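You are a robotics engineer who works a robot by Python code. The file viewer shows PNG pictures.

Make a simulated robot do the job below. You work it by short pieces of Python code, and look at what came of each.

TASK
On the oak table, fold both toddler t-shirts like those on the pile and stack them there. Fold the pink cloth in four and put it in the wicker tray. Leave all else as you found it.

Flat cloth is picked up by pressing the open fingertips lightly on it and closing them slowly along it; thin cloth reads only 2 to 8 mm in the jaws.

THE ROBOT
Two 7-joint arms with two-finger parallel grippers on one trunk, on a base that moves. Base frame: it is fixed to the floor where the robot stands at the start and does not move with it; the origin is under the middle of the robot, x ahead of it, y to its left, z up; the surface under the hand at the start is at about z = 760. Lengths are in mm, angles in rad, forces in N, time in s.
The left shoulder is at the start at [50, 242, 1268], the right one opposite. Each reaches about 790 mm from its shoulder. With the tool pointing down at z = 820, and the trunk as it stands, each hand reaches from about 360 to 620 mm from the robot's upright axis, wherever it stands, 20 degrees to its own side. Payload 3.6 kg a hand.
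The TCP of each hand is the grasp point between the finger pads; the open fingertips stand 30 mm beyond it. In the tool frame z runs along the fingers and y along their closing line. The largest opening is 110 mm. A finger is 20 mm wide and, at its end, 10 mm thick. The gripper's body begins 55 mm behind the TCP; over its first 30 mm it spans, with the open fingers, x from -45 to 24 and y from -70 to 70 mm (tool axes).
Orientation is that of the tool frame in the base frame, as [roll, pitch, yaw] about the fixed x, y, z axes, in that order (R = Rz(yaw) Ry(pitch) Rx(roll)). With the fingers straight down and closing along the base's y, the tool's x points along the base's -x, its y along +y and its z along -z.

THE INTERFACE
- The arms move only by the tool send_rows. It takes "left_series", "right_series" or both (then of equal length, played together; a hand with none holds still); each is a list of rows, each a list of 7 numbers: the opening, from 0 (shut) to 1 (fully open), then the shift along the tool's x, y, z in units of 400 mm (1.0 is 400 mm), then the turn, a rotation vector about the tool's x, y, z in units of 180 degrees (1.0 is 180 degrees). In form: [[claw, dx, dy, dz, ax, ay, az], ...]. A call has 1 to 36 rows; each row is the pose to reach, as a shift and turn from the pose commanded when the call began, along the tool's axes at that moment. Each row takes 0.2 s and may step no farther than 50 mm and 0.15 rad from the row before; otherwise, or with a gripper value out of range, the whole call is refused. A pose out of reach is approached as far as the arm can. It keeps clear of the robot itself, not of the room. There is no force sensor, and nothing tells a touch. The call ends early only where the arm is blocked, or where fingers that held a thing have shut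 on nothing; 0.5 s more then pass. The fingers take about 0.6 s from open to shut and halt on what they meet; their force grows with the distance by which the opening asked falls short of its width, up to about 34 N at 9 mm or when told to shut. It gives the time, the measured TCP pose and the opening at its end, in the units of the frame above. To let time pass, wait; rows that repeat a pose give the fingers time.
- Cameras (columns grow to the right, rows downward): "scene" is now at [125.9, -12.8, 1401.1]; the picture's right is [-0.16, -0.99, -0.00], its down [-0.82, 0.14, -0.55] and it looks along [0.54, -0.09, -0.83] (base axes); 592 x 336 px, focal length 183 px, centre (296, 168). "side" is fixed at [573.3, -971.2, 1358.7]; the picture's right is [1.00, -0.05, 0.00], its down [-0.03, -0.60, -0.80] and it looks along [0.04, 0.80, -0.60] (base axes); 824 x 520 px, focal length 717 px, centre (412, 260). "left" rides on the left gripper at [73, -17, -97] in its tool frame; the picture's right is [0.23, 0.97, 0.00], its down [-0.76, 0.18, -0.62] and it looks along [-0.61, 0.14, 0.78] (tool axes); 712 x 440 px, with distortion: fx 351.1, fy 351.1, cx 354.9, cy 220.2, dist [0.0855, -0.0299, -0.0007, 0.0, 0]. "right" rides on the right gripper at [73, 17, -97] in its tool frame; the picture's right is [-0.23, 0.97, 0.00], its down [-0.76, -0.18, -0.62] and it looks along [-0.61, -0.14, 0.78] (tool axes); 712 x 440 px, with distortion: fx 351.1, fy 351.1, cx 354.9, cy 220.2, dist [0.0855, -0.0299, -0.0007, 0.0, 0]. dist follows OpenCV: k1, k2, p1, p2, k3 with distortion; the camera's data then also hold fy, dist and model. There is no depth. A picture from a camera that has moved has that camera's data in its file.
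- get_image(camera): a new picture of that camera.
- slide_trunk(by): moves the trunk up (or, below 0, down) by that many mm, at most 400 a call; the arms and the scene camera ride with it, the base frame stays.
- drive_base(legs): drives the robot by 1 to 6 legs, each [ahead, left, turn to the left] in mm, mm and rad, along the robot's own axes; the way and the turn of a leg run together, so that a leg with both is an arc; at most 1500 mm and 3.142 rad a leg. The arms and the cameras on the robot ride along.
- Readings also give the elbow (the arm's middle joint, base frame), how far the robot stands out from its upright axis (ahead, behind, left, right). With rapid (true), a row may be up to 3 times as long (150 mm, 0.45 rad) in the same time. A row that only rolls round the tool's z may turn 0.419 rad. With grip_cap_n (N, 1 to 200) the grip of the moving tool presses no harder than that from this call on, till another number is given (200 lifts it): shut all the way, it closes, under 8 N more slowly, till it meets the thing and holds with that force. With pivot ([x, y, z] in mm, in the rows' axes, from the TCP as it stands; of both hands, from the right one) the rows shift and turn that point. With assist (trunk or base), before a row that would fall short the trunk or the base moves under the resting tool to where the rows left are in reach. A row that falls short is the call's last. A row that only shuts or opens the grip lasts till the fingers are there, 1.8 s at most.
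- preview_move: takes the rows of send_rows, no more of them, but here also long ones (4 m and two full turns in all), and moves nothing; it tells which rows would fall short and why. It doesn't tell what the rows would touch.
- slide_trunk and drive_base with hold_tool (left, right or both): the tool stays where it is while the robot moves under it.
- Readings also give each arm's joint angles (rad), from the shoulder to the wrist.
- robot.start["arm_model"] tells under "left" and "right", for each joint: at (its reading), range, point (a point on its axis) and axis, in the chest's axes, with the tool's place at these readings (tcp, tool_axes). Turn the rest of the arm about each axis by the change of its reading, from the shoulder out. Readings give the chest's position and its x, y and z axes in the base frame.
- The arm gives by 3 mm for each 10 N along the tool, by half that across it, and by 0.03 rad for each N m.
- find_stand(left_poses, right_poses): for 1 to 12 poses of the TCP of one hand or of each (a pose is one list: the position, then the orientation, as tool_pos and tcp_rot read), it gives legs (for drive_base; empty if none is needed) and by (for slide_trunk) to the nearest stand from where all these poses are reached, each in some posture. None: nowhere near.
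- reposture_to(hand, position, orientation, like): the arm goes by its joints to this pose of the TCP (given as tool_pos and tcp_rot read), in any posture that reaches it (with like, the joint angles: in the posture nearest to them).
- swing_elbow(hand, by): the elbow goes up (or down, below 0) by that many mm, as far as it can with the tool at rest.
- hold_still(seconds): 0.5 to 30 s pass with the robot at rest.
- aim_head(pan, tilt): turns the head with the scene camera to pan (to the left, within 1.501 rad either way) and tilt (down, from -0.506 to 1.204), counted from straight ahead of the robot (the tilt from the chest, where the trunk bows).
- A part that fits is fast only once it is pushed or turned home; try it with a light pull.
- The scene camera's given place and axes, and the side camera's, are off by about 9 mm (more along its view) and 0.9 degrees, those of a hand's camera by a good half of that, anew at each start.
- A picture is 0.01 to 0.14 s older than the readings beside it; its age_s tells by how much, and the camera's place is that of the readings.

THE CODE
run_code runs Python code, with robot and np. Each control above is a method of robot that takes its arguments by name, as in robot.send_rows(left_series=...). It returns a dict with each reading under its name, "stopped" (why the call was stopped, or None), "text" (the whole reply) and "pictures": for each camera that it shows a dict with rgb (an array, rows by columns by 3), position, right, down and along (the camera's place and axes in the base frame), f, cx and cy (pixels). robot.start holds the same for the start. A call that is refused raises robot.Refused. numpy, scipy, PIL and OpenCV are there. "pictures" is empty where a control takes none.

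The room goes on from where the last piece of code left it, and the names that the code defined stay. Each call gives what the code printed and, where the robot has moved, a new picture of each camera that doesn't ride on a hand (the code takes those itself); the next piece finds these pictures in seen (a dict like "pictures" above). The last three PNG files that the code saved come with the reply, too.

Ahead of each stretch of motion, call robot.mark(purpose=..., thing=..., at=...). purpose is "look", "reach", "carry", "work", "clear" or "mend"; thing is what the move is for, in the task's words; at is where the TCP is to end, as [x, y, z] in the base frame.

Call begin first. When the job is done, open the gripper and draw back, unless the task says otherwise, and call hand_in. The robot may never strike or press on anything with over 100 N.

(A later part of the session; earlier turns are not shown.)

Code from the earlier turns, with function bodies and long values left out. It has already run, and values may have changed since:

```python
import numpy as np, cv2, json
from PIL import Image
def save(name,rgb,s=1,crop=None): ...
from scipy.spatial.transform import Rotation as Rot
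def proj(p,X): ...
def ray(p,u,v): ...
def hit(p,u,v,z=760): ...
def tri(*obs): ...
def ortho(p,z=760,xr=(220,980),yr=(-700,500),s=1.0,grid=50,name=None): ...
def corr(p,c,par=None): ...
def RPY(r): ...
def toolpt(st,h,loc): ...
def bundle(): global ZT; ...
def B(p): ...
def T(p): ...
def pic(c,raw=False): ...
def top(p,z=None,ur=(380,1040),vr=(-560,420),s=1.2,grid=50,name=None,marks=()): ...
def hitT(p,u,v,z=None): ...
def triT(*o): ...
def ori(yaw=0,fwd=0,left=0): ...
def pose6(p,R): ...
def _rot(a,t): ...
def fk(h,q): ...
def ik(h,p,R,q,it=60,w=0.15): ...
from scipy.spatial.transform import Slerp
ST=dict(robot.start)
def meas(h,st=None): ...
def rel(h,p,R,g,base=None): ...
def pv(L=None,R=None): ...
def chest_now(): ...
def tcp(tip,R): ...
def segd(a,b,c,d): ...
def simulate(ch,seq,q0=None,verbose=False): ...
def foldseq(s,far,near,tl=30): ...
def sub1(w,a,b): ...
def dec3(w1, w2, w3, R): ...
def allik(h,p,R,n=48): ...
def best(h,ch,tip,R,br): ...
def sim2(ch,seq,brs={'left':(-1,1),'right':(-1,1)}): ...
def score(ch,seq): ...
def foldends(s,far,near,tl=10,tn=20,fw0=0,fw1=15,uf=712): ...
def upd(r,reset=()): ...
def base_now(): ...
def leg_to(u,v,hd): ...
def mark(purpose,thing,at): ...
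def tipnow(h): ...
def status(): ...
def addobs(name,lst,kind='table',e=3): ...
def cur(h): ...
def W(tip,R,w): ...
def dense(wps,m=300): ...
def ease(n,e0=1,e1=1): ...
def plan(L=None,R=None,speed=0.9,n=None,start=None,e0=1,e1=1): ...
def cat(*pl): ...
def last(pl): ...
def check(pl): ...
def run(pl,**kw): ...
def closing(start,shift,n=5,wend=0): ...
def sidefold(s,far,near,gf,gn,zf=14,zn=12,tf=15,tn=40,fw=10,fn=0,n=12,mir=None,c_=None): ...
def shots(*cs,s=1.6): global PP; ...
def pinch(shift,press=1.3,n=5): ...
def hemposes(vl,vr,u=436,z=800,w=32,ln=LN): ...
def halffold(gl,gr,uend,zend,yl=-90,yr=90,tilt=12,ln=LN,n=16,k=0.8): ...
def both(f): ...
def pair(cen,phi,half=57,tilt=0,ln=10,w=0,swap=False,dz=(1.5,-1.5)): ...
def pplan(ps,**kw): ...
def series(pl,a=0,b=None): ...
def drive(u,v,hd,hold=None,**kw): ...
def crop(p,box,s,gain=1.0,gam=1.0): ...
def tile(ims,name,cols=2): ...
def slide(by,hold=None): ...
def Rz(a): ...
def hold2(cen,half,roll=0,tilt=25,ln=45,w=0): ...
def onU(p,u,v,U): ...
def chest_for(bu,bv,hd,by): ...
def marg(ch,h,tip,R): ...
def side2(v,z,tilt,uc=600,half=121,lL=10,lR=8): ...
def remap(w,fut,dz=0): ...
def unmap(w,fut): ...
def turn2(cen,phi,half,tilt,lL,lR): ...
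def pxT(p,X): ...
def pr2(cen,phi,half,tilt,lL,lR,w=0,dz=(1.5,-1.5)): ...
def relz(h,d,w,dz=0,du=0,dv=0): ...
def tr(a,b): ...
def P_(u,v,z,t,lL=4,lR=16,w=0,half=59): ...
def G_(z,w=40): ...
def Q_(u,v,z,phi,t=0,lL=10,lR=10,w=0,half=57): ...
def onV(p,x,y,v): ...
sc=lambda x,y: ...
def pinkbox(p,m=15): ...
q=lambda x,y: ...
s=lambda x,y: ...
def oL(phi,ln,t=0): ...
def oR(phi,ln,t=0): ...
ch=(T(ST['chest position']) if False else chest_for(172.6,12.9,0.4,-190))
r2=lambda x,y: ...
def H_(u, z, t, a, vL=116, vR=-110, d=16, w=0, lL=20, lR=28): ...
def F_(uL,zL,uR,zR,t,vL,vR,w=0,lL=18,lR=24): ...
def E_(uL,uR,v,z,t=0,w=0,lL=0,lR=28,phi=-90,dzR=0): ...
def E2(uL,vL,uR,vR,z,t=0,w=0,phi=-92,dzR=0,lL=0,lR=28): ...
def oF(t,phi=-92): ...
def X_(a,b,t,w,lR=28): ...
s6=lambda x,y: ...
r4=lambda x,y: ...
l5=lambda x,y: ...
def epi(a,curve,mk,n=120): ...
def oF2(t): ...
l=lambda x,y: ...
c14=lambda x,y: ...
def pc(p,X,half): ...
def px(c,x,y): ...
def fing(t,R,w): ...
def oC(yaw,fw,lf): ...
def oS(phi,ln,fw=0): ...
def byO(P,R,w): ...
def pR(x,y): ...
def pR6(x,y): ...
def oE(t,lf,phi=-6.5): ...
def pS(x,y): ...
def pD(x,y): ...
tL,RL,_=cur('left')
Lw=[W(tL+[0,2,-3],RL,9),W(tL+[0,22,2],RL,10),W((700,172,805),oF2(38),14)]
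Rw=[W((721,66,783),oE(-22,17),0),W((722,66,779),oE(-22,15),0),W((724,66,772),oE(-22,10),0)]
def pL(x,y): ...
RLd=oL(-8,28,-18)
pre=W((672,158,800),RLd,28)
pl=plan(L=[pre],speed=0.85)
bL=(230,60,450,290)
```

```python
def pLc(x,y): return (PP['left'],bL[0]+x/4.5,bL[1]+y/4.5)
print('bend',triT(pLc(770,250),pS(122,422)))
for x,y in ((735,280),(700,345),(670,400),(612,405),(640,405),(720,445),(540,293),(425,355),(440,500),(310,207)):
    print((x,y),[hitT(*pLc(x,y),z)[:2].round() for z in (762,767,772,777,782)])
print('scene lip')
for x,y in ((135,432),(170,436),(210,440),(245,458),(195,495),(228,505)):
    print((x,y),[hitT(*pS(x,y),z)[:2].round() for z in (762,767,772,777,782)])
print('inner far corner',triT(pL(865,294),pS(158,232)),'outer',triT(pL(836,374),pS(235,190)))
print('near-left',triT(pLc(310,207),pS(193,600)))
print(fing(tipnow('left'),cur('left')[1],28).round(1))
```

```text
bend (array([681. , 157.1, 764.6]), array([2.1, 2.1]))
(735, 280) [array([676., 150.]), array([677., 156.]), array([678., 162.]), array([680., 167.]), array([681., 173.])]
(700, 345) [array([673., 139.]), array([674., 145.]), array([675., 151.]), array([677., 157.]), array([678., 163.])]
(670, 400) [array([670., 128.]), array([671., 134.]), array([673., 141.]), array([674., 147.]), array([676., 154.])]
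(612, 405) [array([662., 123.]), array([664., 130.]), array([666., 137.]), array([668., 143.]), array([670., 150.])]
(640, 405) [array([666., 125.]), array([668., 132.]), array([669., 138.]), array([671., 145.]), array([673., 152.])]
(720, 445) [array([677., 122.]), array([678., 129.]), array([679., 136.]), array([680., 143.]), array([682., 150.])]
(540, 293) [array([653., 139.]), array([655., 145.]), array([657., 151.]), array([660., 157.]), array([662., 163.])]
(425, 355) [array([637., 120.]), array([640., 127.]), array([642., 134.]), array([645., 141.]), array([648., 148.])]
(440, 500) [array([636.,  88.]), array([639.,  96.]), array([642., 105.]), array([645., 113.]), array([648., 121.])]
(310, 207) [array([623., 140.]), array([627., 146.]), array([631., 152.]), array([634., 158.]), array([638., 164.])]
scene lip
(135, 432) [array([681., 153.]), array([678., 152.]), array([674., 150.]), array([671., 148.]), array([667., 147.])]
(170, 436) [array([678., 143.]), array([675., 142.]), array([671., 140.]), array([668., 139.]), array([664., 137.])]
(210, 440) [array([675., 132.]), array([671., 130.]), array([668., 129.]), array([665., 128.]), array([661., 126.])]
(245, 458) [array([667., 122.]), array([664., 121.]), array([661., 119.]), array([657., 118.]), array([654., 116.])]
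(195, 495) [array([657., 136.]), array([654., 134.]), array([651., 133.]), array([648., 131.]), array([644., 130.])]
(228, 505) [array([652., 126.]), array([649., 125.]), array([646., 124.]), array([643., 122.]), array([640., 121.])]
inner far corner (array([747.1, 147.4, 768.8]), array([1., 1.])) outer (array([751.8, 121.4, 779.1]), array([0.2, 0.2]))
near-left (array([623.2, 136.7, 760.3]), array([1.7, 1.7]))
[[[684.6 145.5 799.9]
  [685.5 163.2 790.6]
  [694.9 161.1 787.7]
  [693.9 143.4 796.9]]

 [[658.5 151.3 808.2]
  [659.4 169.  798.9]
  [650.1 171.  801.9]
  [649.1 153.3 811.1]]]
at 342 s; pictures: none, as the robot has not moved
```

```python
sc_edge=np.array([(245,458),(205,440),(196,410),(194,380),(203,350),(217,320),(226,280),(228,240),(235,190)],float)
l_edge=np.array([(585,241),(598,258),(620,275),(675,280),(710,277),(745,285),(785,306),(815,338),(836,374)],float)
def dens(P,n=200):
    s=np.r_[0,np.cumsum(np.linalg.norm(np.diff(P,axis=0),axis=1))]; t=np.linspace(0,s[-1],n); return np.stack([np.interp(t,s,P[:,k]) for k in (0,1)],1)
D=dens(sc_edge,80)
for x,y in l_edge:
    res=[triT(pL(x,y),pS(a,b)) for a,b in D]
    i=int(np.argmin([r_[1].sum() for r_ in res])); print((x,y),res[i])
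print('inner edge')
sc2=dens(np.array([(122,422),(140,380),(155,320),(162,280),(158,232)],float),60)
for x,y in ((650,185),(700,199),(760,228),(820,253),(865,294)):
    res=[triT(pL(x,y),pS(a,b)) for a,b in sc2]
    i=int(np.argmin([r_[1].sum() for r_ in res])); print((x,y),res[i])
```

```text
(np.float64(585.0), np.float64(241.0)) (array([664. , 122.3, 763.5]), array([2.1, 2.1]))
(np.float64(598.0), np.float64(258.0)) (array([670.9, 130.9, 772.9]), array([0., 0.]))
(np.float64(620.0), np.float64(275.0)) (array([679.9, 131.9, 777. ]), array([0.2, 0.2]))
(np.float64(675.0), np.float64(280.0)) (array([696.7, 132.1, 772.4]), array([0.1, 0.1]))
(np.float64(710.0), np.float64(277.0)) (array([706.5, 131.8, 767.1]), array([0.2, 0.2]))
(np.float64(745.0), np.float64(285.0)) (array([717.4, 129.8, 764.2]), array([0.1, 0.1]))
(np.float64(785.0), np.float64(306.0)) (array([730.8, 127.5, 765.1]), array([0.2, 0.2]))
(np.float64(815.0), np.float64(338.0)) (array([742.5, 125.1, 771.5]), array([0.1, 0.1]))
(np.float64(836.0), np.float64(374.0)) (array([751.8, 121.4, 779.1]), array([0.2, 0.2]))
inner edge
(650, 185) (array([682.6, 157.2, 763.4]), array([1.4, 1.4]))
(700, 199) (array([695.8, 155. , 759.7]), array([0., 0.]))
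(760, 228) (array([714.4, 151.1, 759.9]), array([0.1, 0.1]))
(820, 253) (array([732.2, 148.7, 760.1]), array([0., 0.]))
(865, 294) (array([746.4, 147.3, 768. ]), array([0., 0.]))
at 342 s; pictures: none, as the robot has not moved
```

```python
RP=Rz(-93)@ori(-90,48,0); print(np.round(RP,2))
def byLow(P,R,w): return W(np.array(P,float)+w/2*R[:,1]*np.sign(R[2,1]),R,w)   # pose from the lower finger's inner tip edge
mid=Slerp([0,1],Rot.from_matrix([cur('left')[1],RP]))([0.6]).as_matrix()[0]
wps=[W((680,156,800),mid,30),byLow((688,146,771.5),RP,32),byLow((687,131,769.8),RP,32),byLow((686,115,770),RP,32)]
p1=plan(L=wps[:2],speed=0.85); p2=plan(L=wps[2:],start=last(p1),n=5)
pl=cat(p1,p2)
if check(pl):
    mark('mend','pink cloth near corner',wps[-1][0]); run(pl)
status(); shots('left','right')
tile([crop(PP['scene'],(215,130,305,200),10,1.2),crop(PP['side'],(390,175,510,265),7.5,1.2)],'c.png')
```

```text
[[ 1.   -0.04 -0.04]
 [-0.05 -0.67 -0.74]
 [-0.    0.74 -0.67]]
[20 rows] every row is in reach
t 345.9 base [172.7  12.9   0.4] chest [ 265.   13. 1080.] tilt 0.26 trunk [-193.0, 570.0]
 left: tip [685.6 103.6 781.4] off [ 0.2 -0.7 -0.6] ang 0.3 w 31.4 q [ 0.76  0.43 -0.42  1.71  1.98 -1.9  -1.96] el [443. 377. 835.]
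 right: tip [724.8  65.7 770.8] off [ 0.9 -0.3 -1.3] ang 0.3 w 1.7 q [ 1.69 -0.09 -1.7   0.72  2.54 -1.79 -0.13] el [ 590. -170. 1026.]
at 346 s; pictures: scene, side, a.png, b.png, c.png
```

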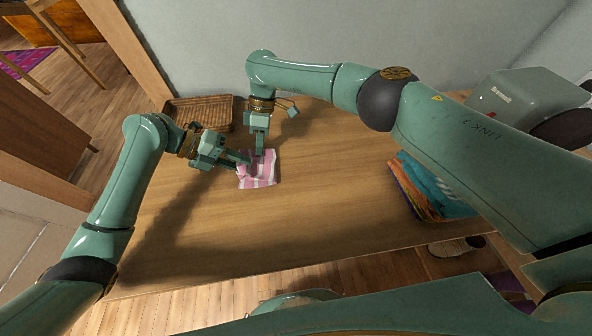

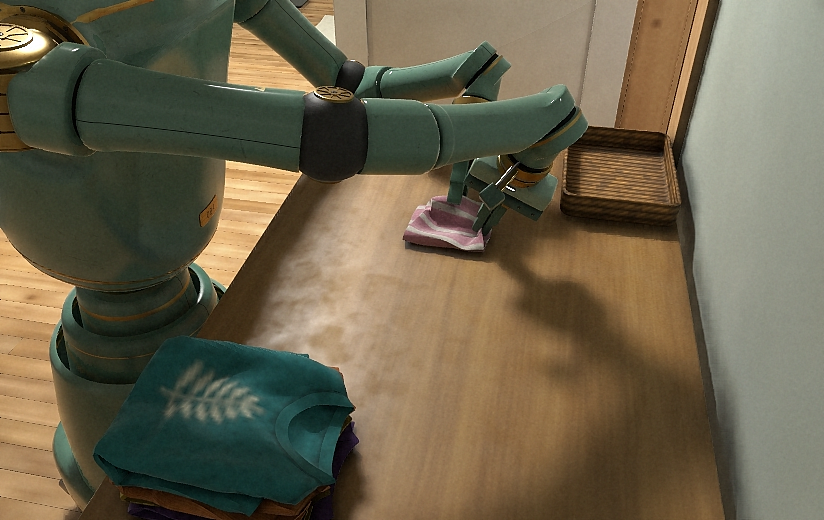

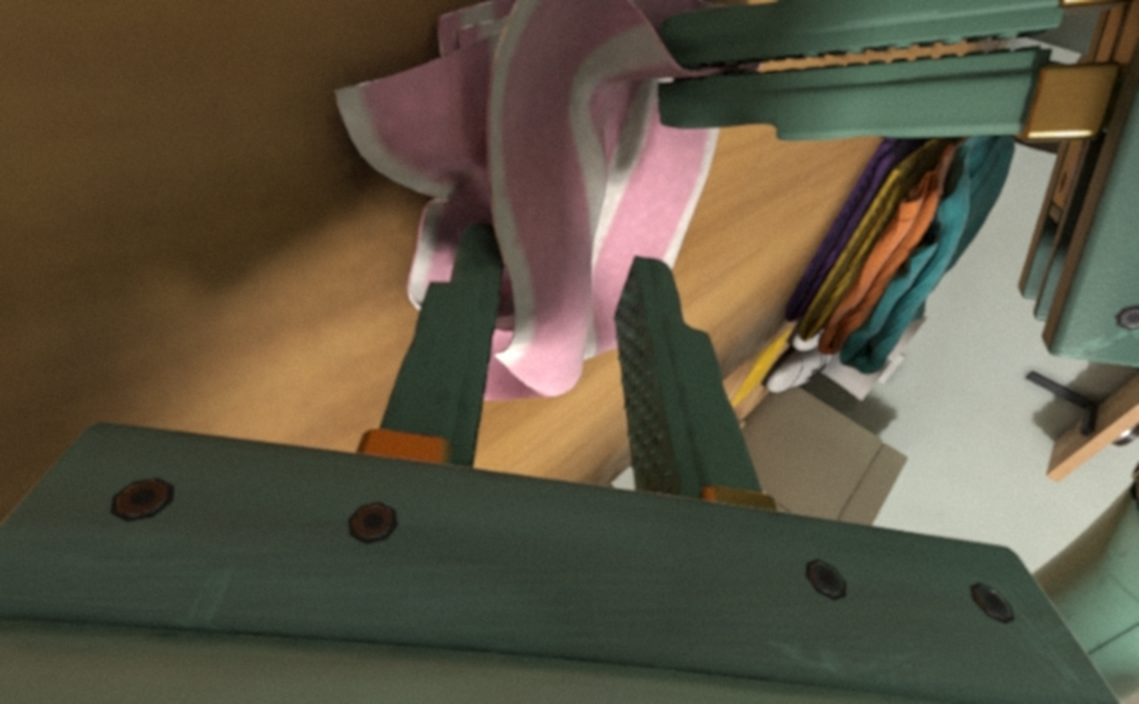

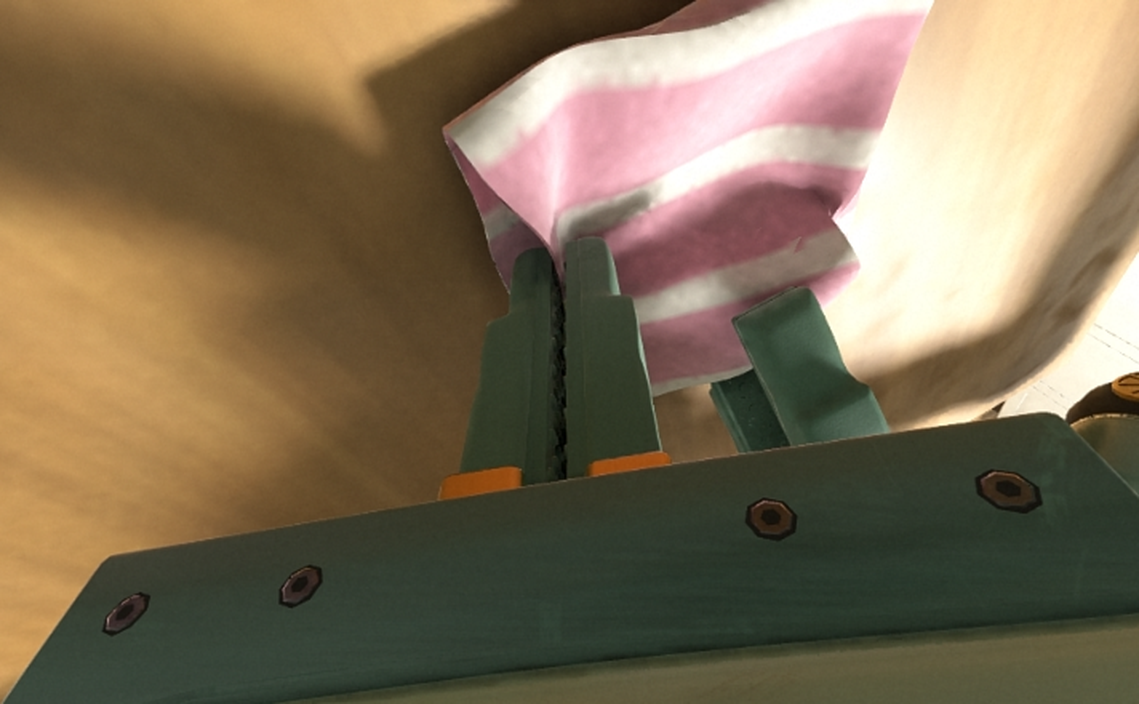

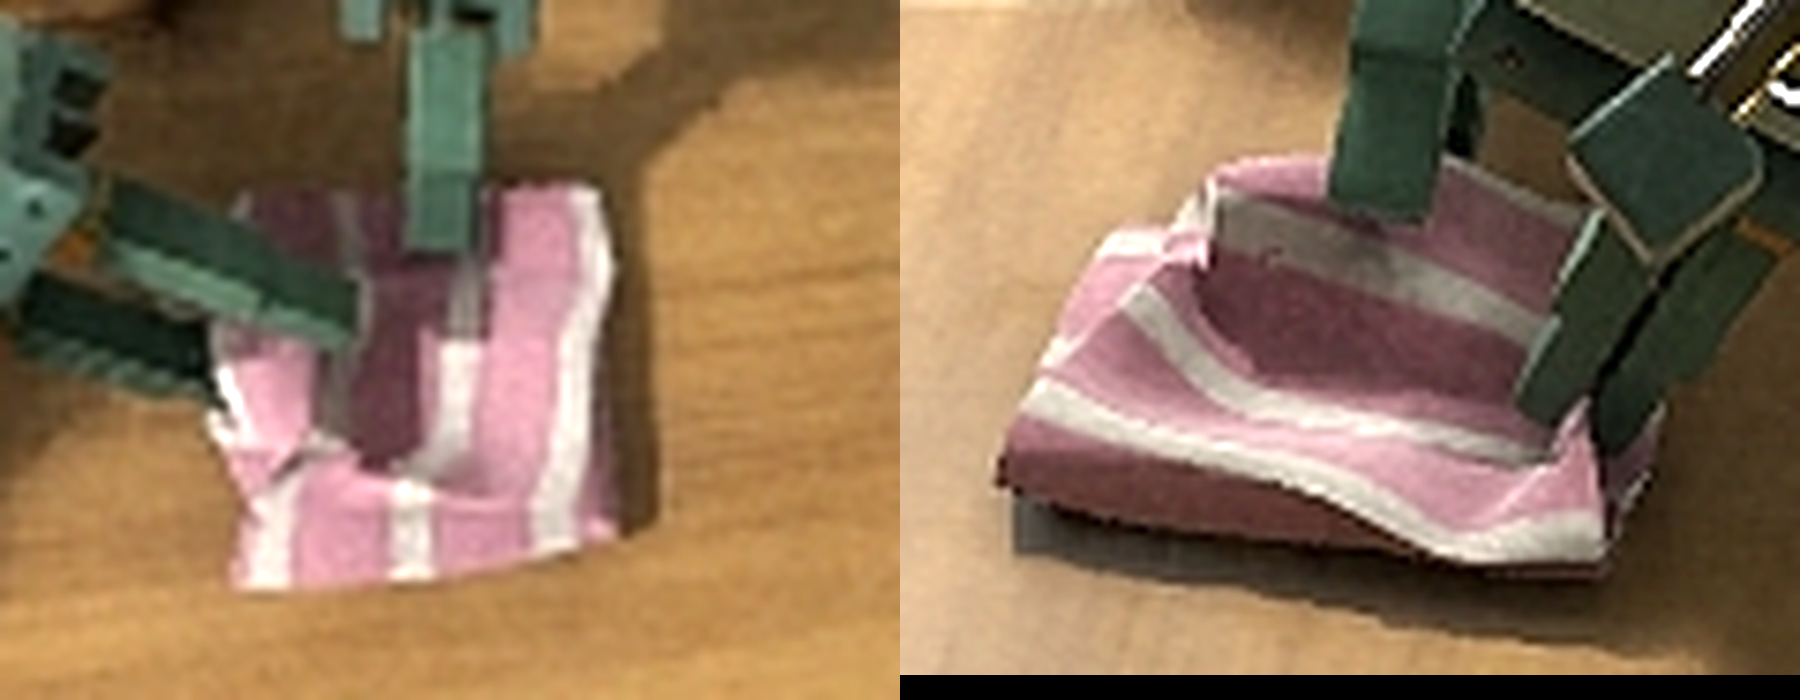

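```python
wps=[byLow((683,113,773),RP,32),byLow((655,108,774),RP,32)]
pl=plan(L=wps,n=5)
if check(pl): run(pl)
status(); shots('left','right')
tile([crop(PP['scene'],(215,130,305,200),10,1.2),crop(PP['side'],(390,175,510,265),7.5,1.2)],'c.png')
```

```text
[5 rows] every row is in reach
t 347.4 base [172.7  12.9   0.4] chest [ 265.   13. 1080.] tilt 0.26 trunk [-193.0, 570.0]
 left: tip [654.1  96.9 785.5] off [-0.2 -0.4 -0.5] ang 0.3 w 31.5 q [ 0.69  0.46 -0.4   1.86  1.96 -1.89 -1.88] el [423. 383. 826.]
 right: tip [724.7  65.8 770.8] off [ 0.8 -0.2 -1.3] ang 0.3 w 1.7 q [ 1.68 -0.09 -1.7   0.72  2.54 -1.79 -0.13] el [ 590. -170. 1026.]
at 347 s; pictures: scene, side, a.png, b.png, c.png
```

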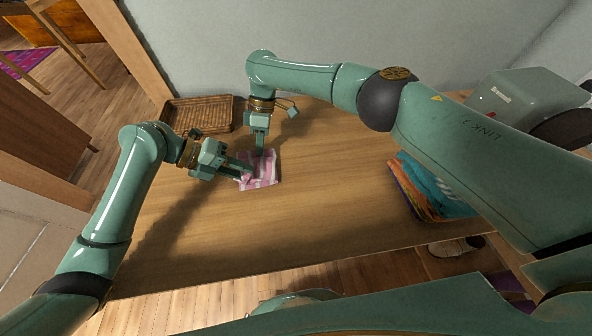

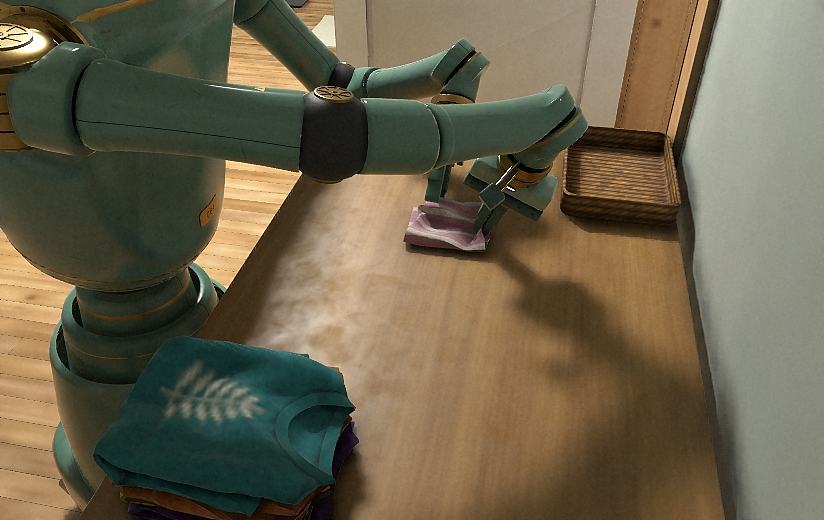

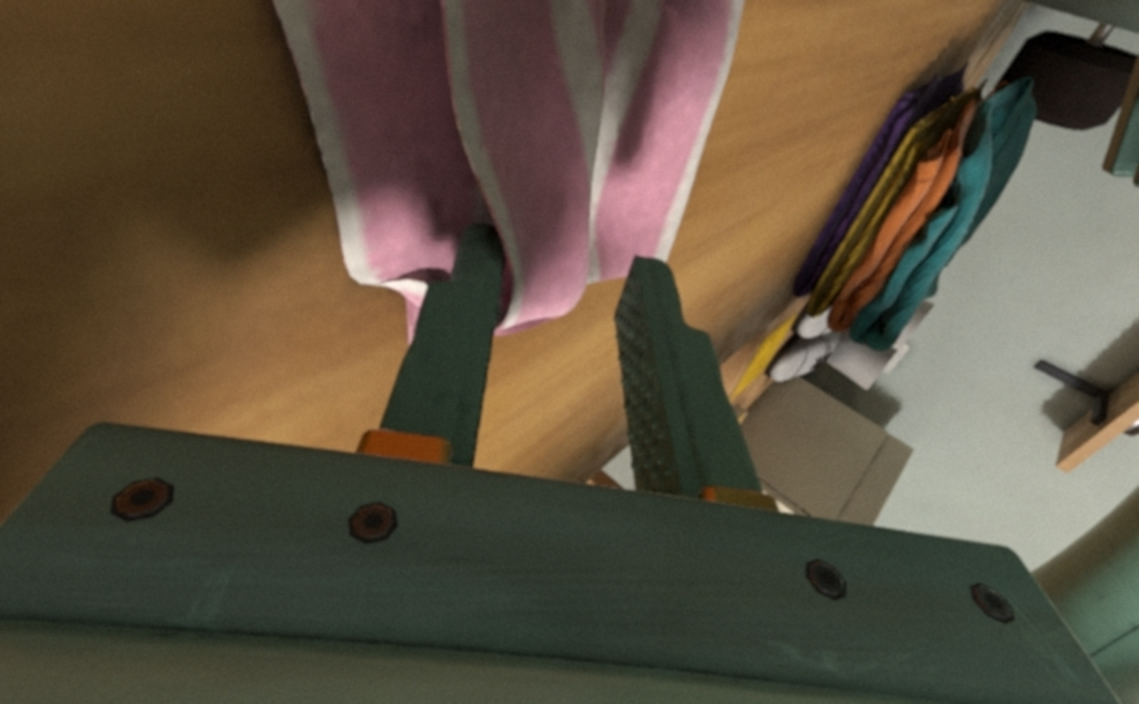

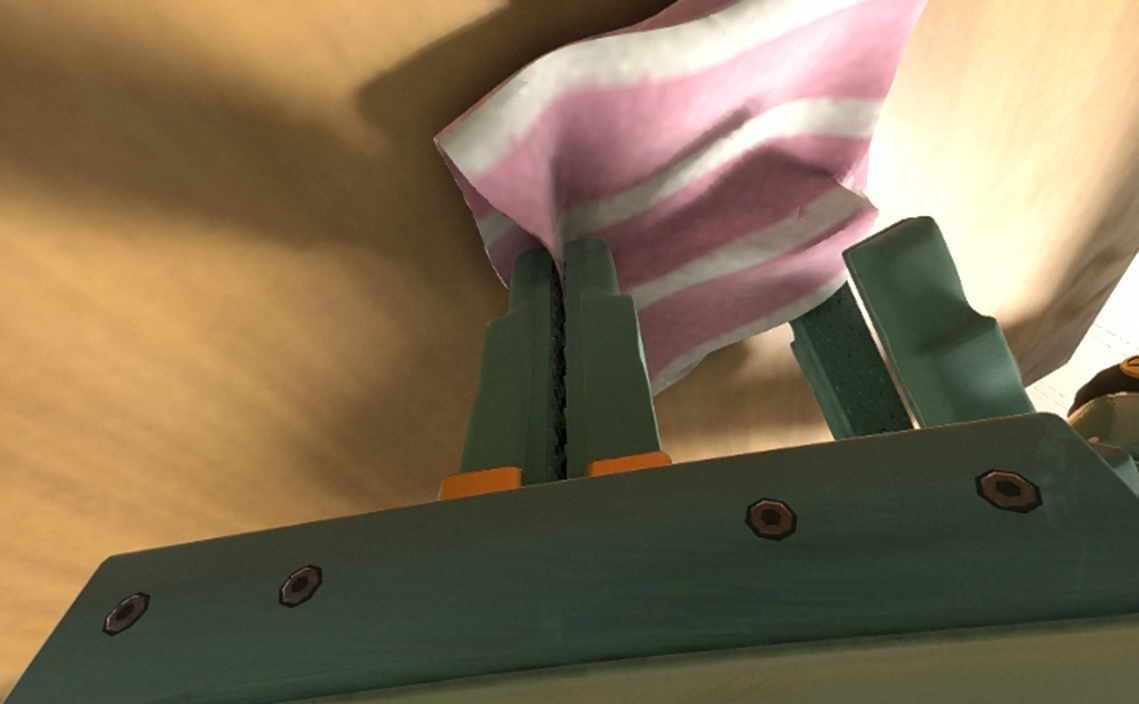

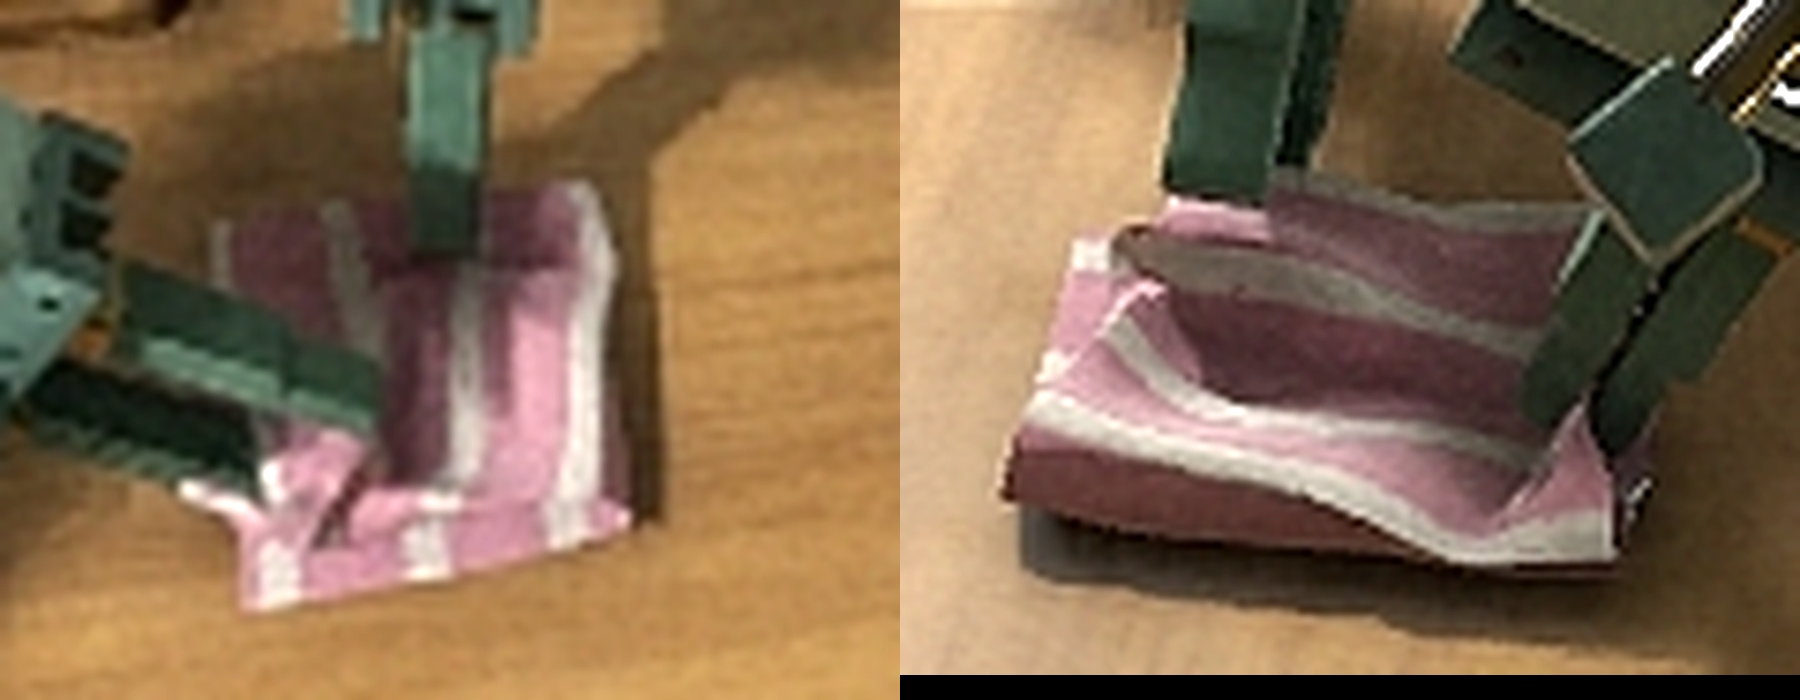

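```python
cl=[byLow((655,108,774.5),RP,w) for w in (22,13,8,0)]
p1={'left':cl}
if check(p1): run(p1)
print(ST['left_grip_width'])
if ST['left_grip_width']>1.0:
    RP2=Rz(-93)@ori(-90,44,0)
    pl=plan(L=[W((653,117,775),RP,0),W((650,126,771),RP2,0)],n=4)
    if check(pl):
        mark('work','pink cloth near corner',(650,126,771)); run(pl)
status(); shots('left','right')
tile([crop(PP['scene'],(215,130,305,200),10,1.2),crop(PP['side'],(390,175,510,265),7.5,1.2)],'c.png')
```

```text
[4 rows] every row is in reach
1.7
[4 rows] every row is in reach
t 349.7 base [172.7  12.9   0.4] chest [ 265.   13. 1080.] tilt 0.26 trunk [-193.0, 570.0]
 left: tip [650.3 125.3 771.2] off [ 0.3 -0.5  0. ] ang 0.4 w 1.7 q [ 0.67  0.52 -0.4   1.87  1.96 -1.91 -1.9 ] el [415. 401. 832.]
 right: tip [724.3  66.2 770.8] off [ 0.5  0.1 -1.3] ang 0.4 w 1.7 q [ 1.68 -0.09 -1.7   0.72  2.54 -1.79 -0.13] el [ 590. -170. 1026.]
at 350 s; pictures: scene, side, a.png, b.png, c.png
```

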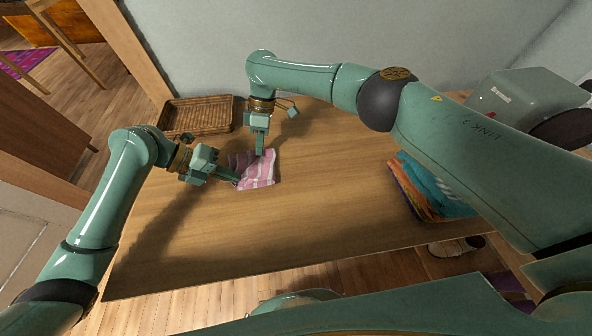

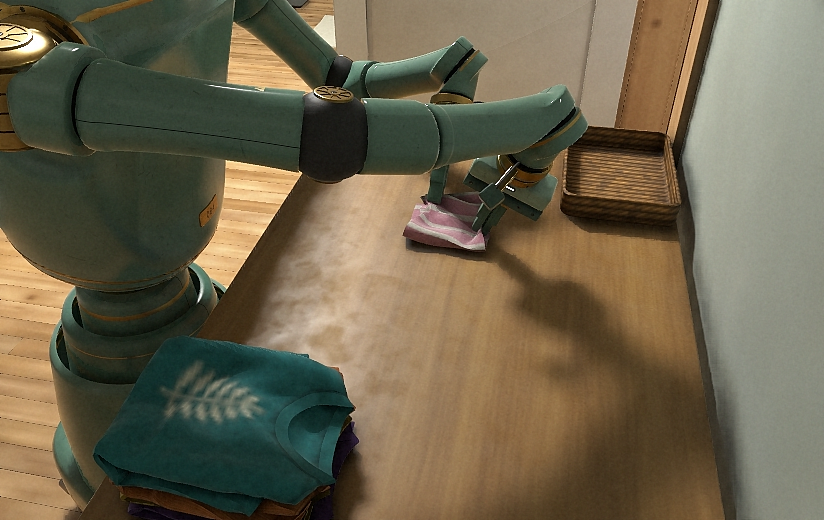

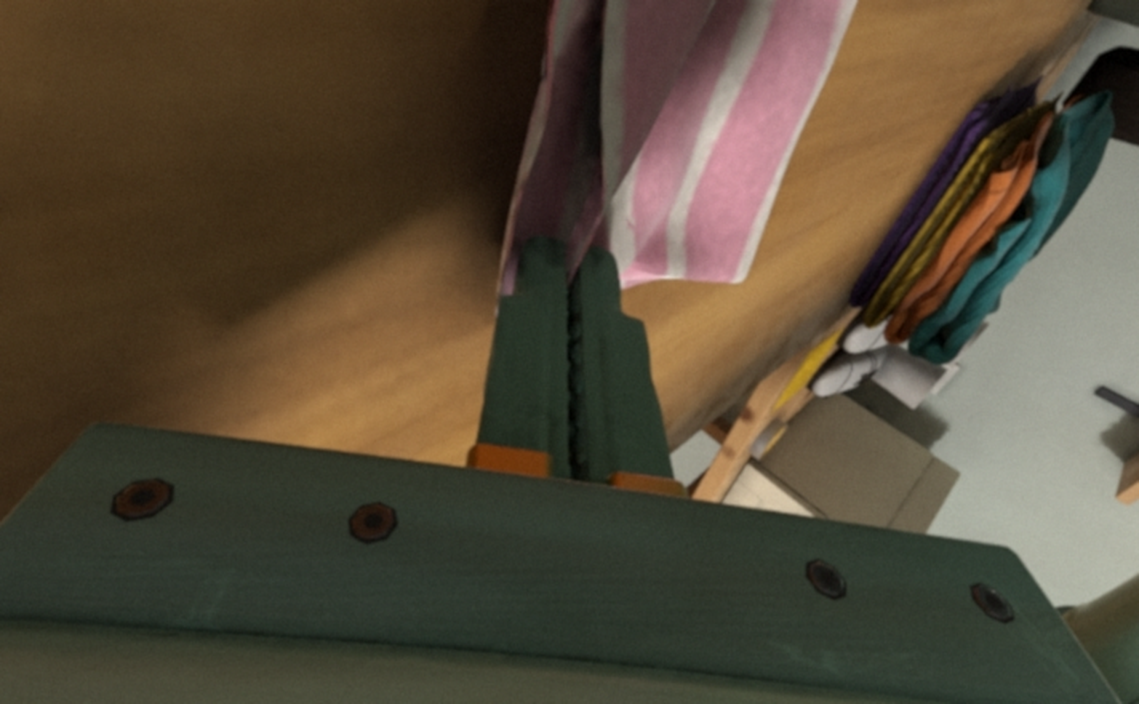

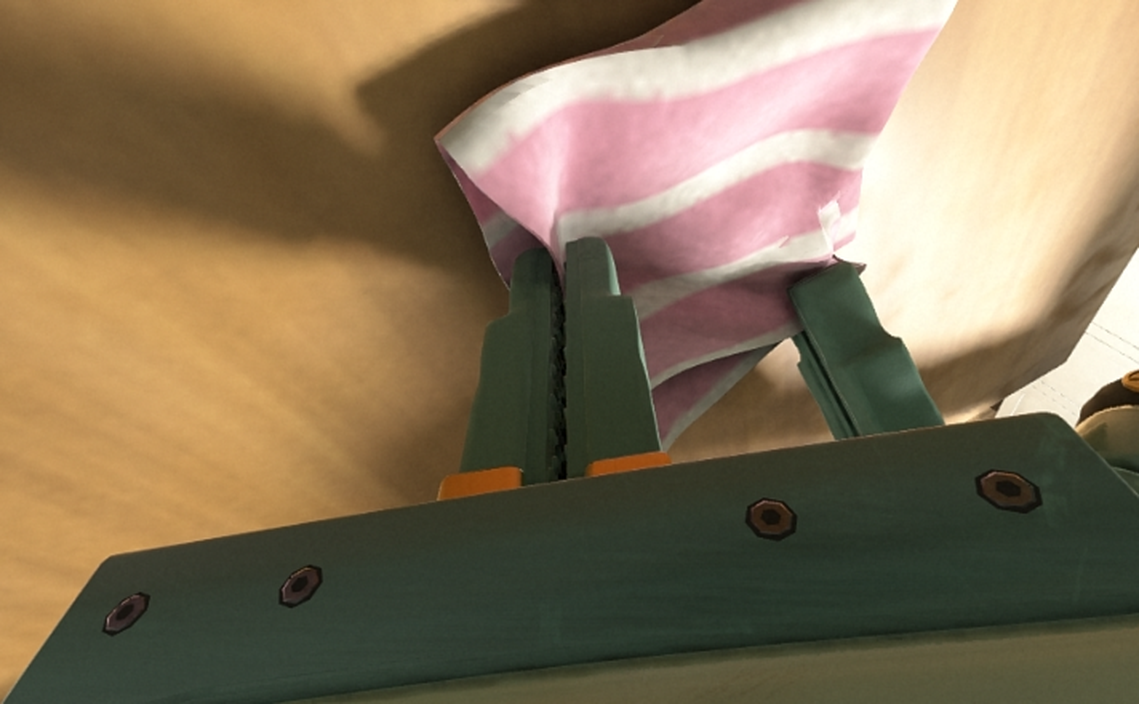

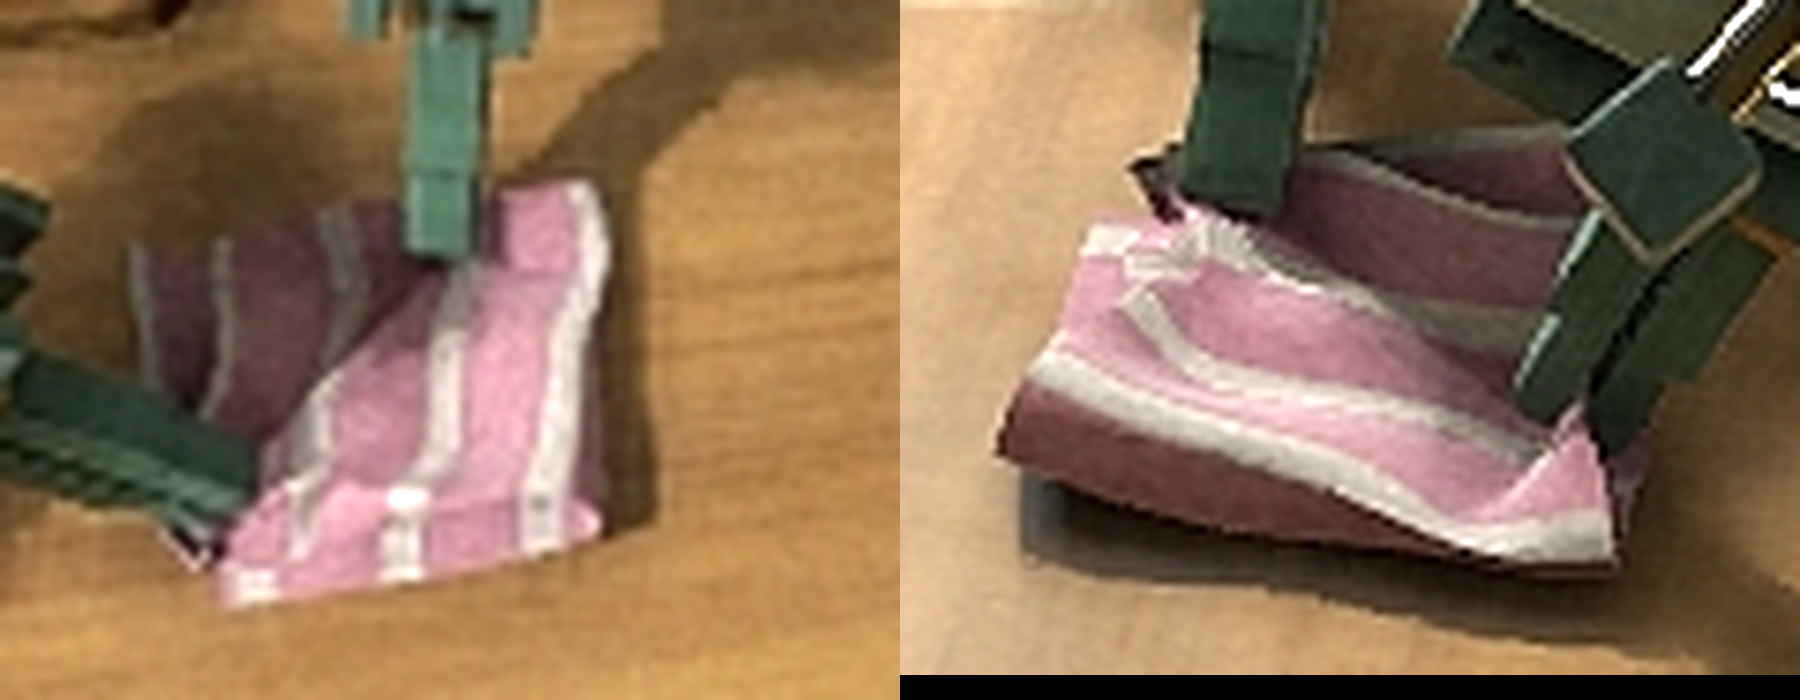

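```python
def oK(fw,lf,phi=0): return Rz(phi)@ori(180,fw,lf)
for fw,lf in ((20,20),(20,10),(15,15),(22,0),(25,15),(20,28),(28,10)):
    print(fw,lf,[marg(ch,'left',t,oK(fw,lf)) for t in ((675,42,765),(675,42,900),(800,180,960),(920,270,920),(920,205,775))])
# tray from side and scene
tile([crop(PP['side'],(545,110,700,235),6,1.5),crop(PP['scene'],(150,85,250,145),9,1.4)],'d.png')
```

```text
20 20 [1.6, 1.6, 2.4, 0.8, 0.2]
20 10 [2.0, 2.0, 2.8, 0.9, 0.5]
15 15 [1.8, 1.8, 2.4, 0.2, -0.2]
22 0 [2.4, 2.4, 3.1, 1.2, 0.9]
25 15 [1.8, 1.8, 2.8, 1.5, 0.9]
20 28 [1.3, 1.3, 2.3, 0.7, -0.2]
28 10 [2.0, 2.0, 3.0, 1.9, 1.3]
at 350 s; pictures: d.png
```

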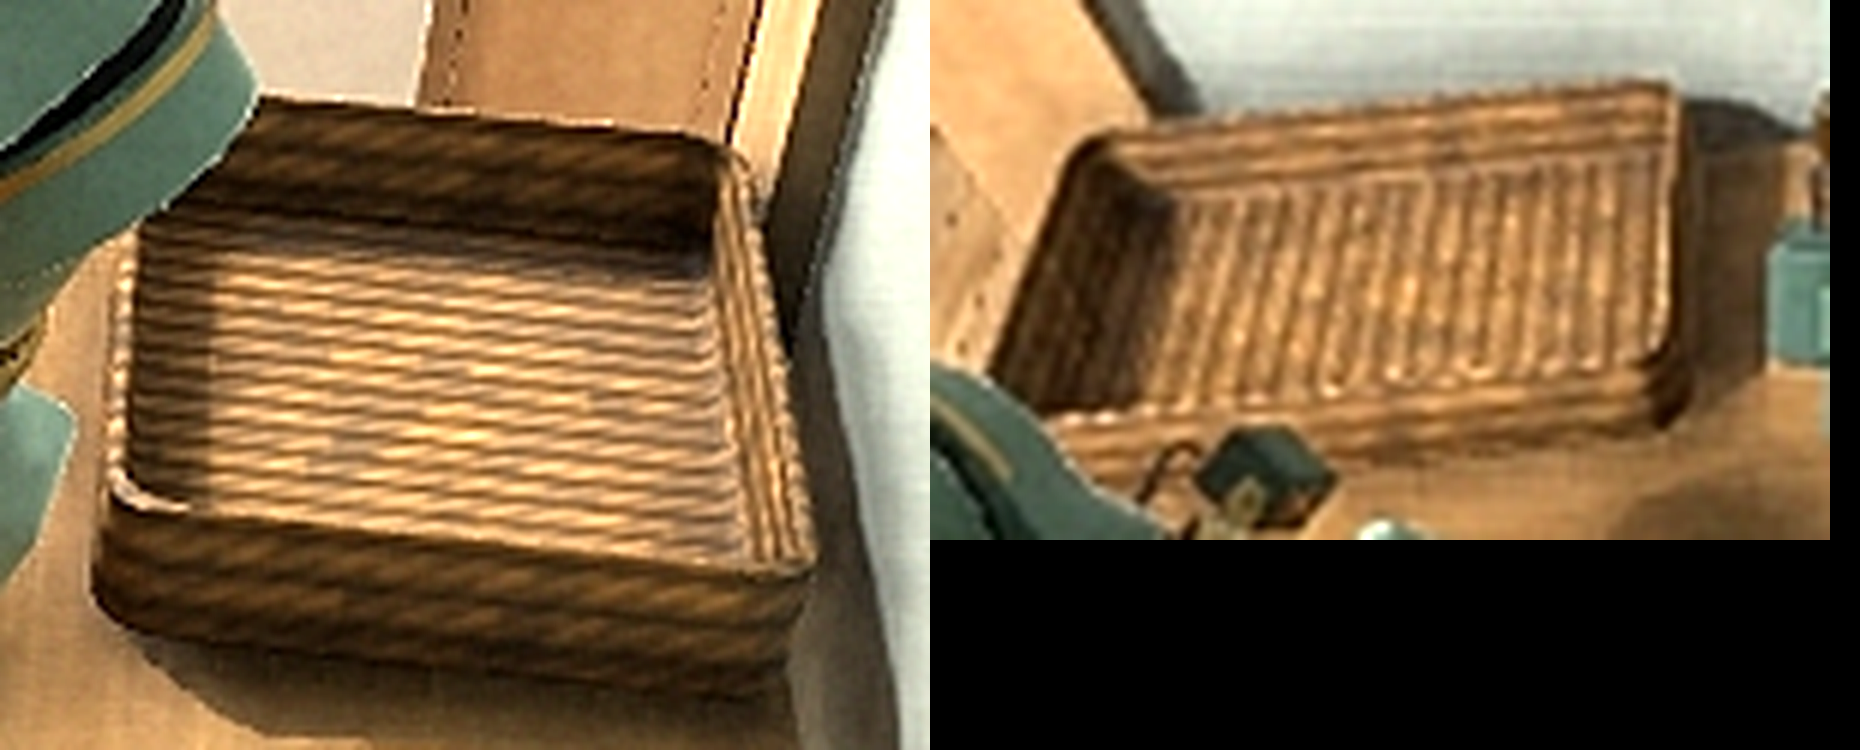

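```python
tD=lambda x,y:(PP['side'],545+x/6,110+y/6); tS=lambda x,y:(PP['scene'],150+(x-930)/9,85+y/9)
print('near-right',triT(tD(122,500),tS(1655,358)))
print('far-right',triT(tD(805,568),tS(1672,88)))
print('far-left',triT(tD(730,150),tS(1085,145)))
print('far-left floor',triT(tD(705,272),tS(1170,200)))
for z in (800,805,810):
    print(z,'rim near',hitT(*tD(118,300),z).round(),hitT(*tD(113,470),z).round(),'right',hitT(*tD(250,518),z).round(),hitT(*tD(700,570),z).round(),'far',hitT(*tD(805,520),z).round(),hitT(*tD(750,190),z).round(),'left',hitT(*tD(280,100),z).round(),hitT(*tD(680,135),z).round())
print('bottom right edge',hitT(*tD(150,635),757.4).round(),hitT(*tD(740,700),757.4).round())
print('floor left edge',hitT(*tD(220,212),762).round(),hitT(*tD(690,272),762).round(),'floor far',hitT(*tD(705,300),762).round(),hitT(*tD(748,555),762).round())
RK=oK(18,18,2)
tL,RL,_=cur('left'); tR,RRr,_=cur('right')
midL=Slerp([0,1],Rot.from_matrix([RL,RK]))([0.1,0.6]).as_matrix()
p1=plan(L=[W(tL+[0,0,1.5],RL,9),W(tL+[0,10,8],RL,10),W(tL+[0,24,22],RL,12)],R=[W(tR+[2,0,1],RRr,9),W(tR+[12,0,3],oE(-17,11),11),W(tR+[26,-4,14],oE(-10,14),13)],n=6,e1=0)
p2=plan(L=[W((654,148,815),midL[0],18),W((668,95,840),midL[1],36),W((674,32,812),RK,46)],R=[W((745,30,825),oE(-3,18),16),W((700,-90,880),oE(3,16),22),W((620,-200,905),oE(5,10),30)],start=last(p1),e0=0,speed=0.9)
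pl=cat(p1,p2); ok=check(pl)
```

```text
near-right (array([842. , 143.3, 797.2]), array([0.3, 0.3]))
far-right (array([1003.8,  143.8,  796.3]), array([1.8, 1.8]))
far-left (array([1004.3,  373.9,  794.5]), array([0.4, 0.4]))
far-left floor (array([1002.5,  355.3,  766.1]), array([1.2, 1.2]))
800 rim near [837. 240. 800.] [839. 153. 800.] right [873. 137. 800.] [979. 135. 800.] far [1006.  163.  800.] [1006.  338.  800.] left [878. 368. 800.] [989. 368. 800.]
805 rim near [837. 231. 805.] [839. 144. 805.] right [872. 129. 805.] [978. 126. 805.] far [1004.  155.  805.] [1004.  328.  805.] left [878. 357. 805.] [987. 358. 805.]
810 rim near [837. 222. 810.] [839. 136. 810.] right [872. 120. 810.] [976. 118. 810.] far [1002.  146.  810.] [1002.  318.  810.] left [877. 347. 810.] [986. 348. 810.]
bottom right edge [854. 146. 757.] [998. 146. 757.]
floor left edge [867. 370. 762.] [999. 360. 762.] floor far [1002.  344.  762.] [1003.  208.  762.]
[16 rows] every row is in reach
at 350 s; pictures: scene, side
```

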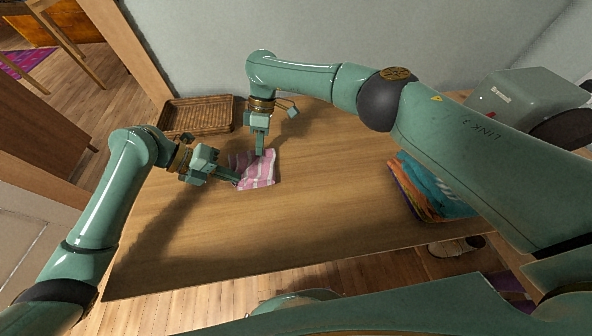

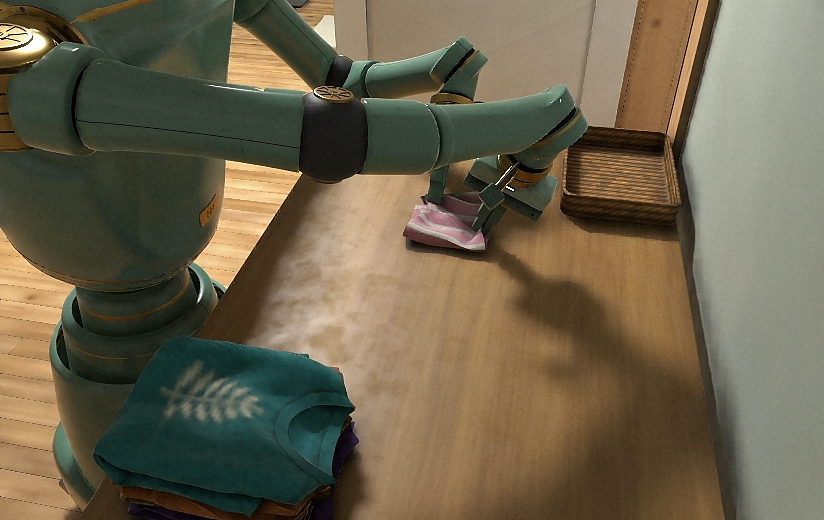

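```python
p0={'left':[W(tL,RL,9)],'right':[W(tR,RRr,9)]}
p1=plan(L=[W(tL+[0,10,8],RL,10),W(tL+[0,24,22],RL,12)],R=[W(tR+[12,0,3],oE(-17,11),11),W(tR+[26,-4,14],oE(-10,14),13)],n=4,e1=0,start=last(p0))
pl=cat(cat(p0,p1),p2)
if check(pl):
    mark('clear','pink cloth',(650,150,793)); run(cat(p0,p1))  if False else None
    mark('reach','pink cloth fold',(674,32,812)); run(pl)
status(); shots('left','right')
tile([crop(PP['scene'],(215,130,305,200),10,1.2),crop(PP['side'],(390,175,510,265),7.5,1.2)],'c.png')
```

```text
[15 rows] every row is in reach
t 353.8 base [172.7  12.9   0.4] chest [ 265.   13. 1079.] tilt 0.261 trunk [-193.0, 570.0]
 left: tip [673.9  31.4 811.5] off [ 0.  -0.6 -0.5] ang 0.3 w 46.5 q [ 1.63  0.08 -1.56  1.68  2.03 -2.47 -0.61] el [ 590.  251. 1013.]
 right: tip [ 620.1 -201.   903.6] off [ 0.1 -1.  -1.4] ang 0.1 w 30.6 q [ 2.13  1.08 -1.74  2.24  2.19 -1.63  0.19] el [ 454. -489. 1119.]
at 354 s; pictures: scene, side, a.png, b.png, c.png
```

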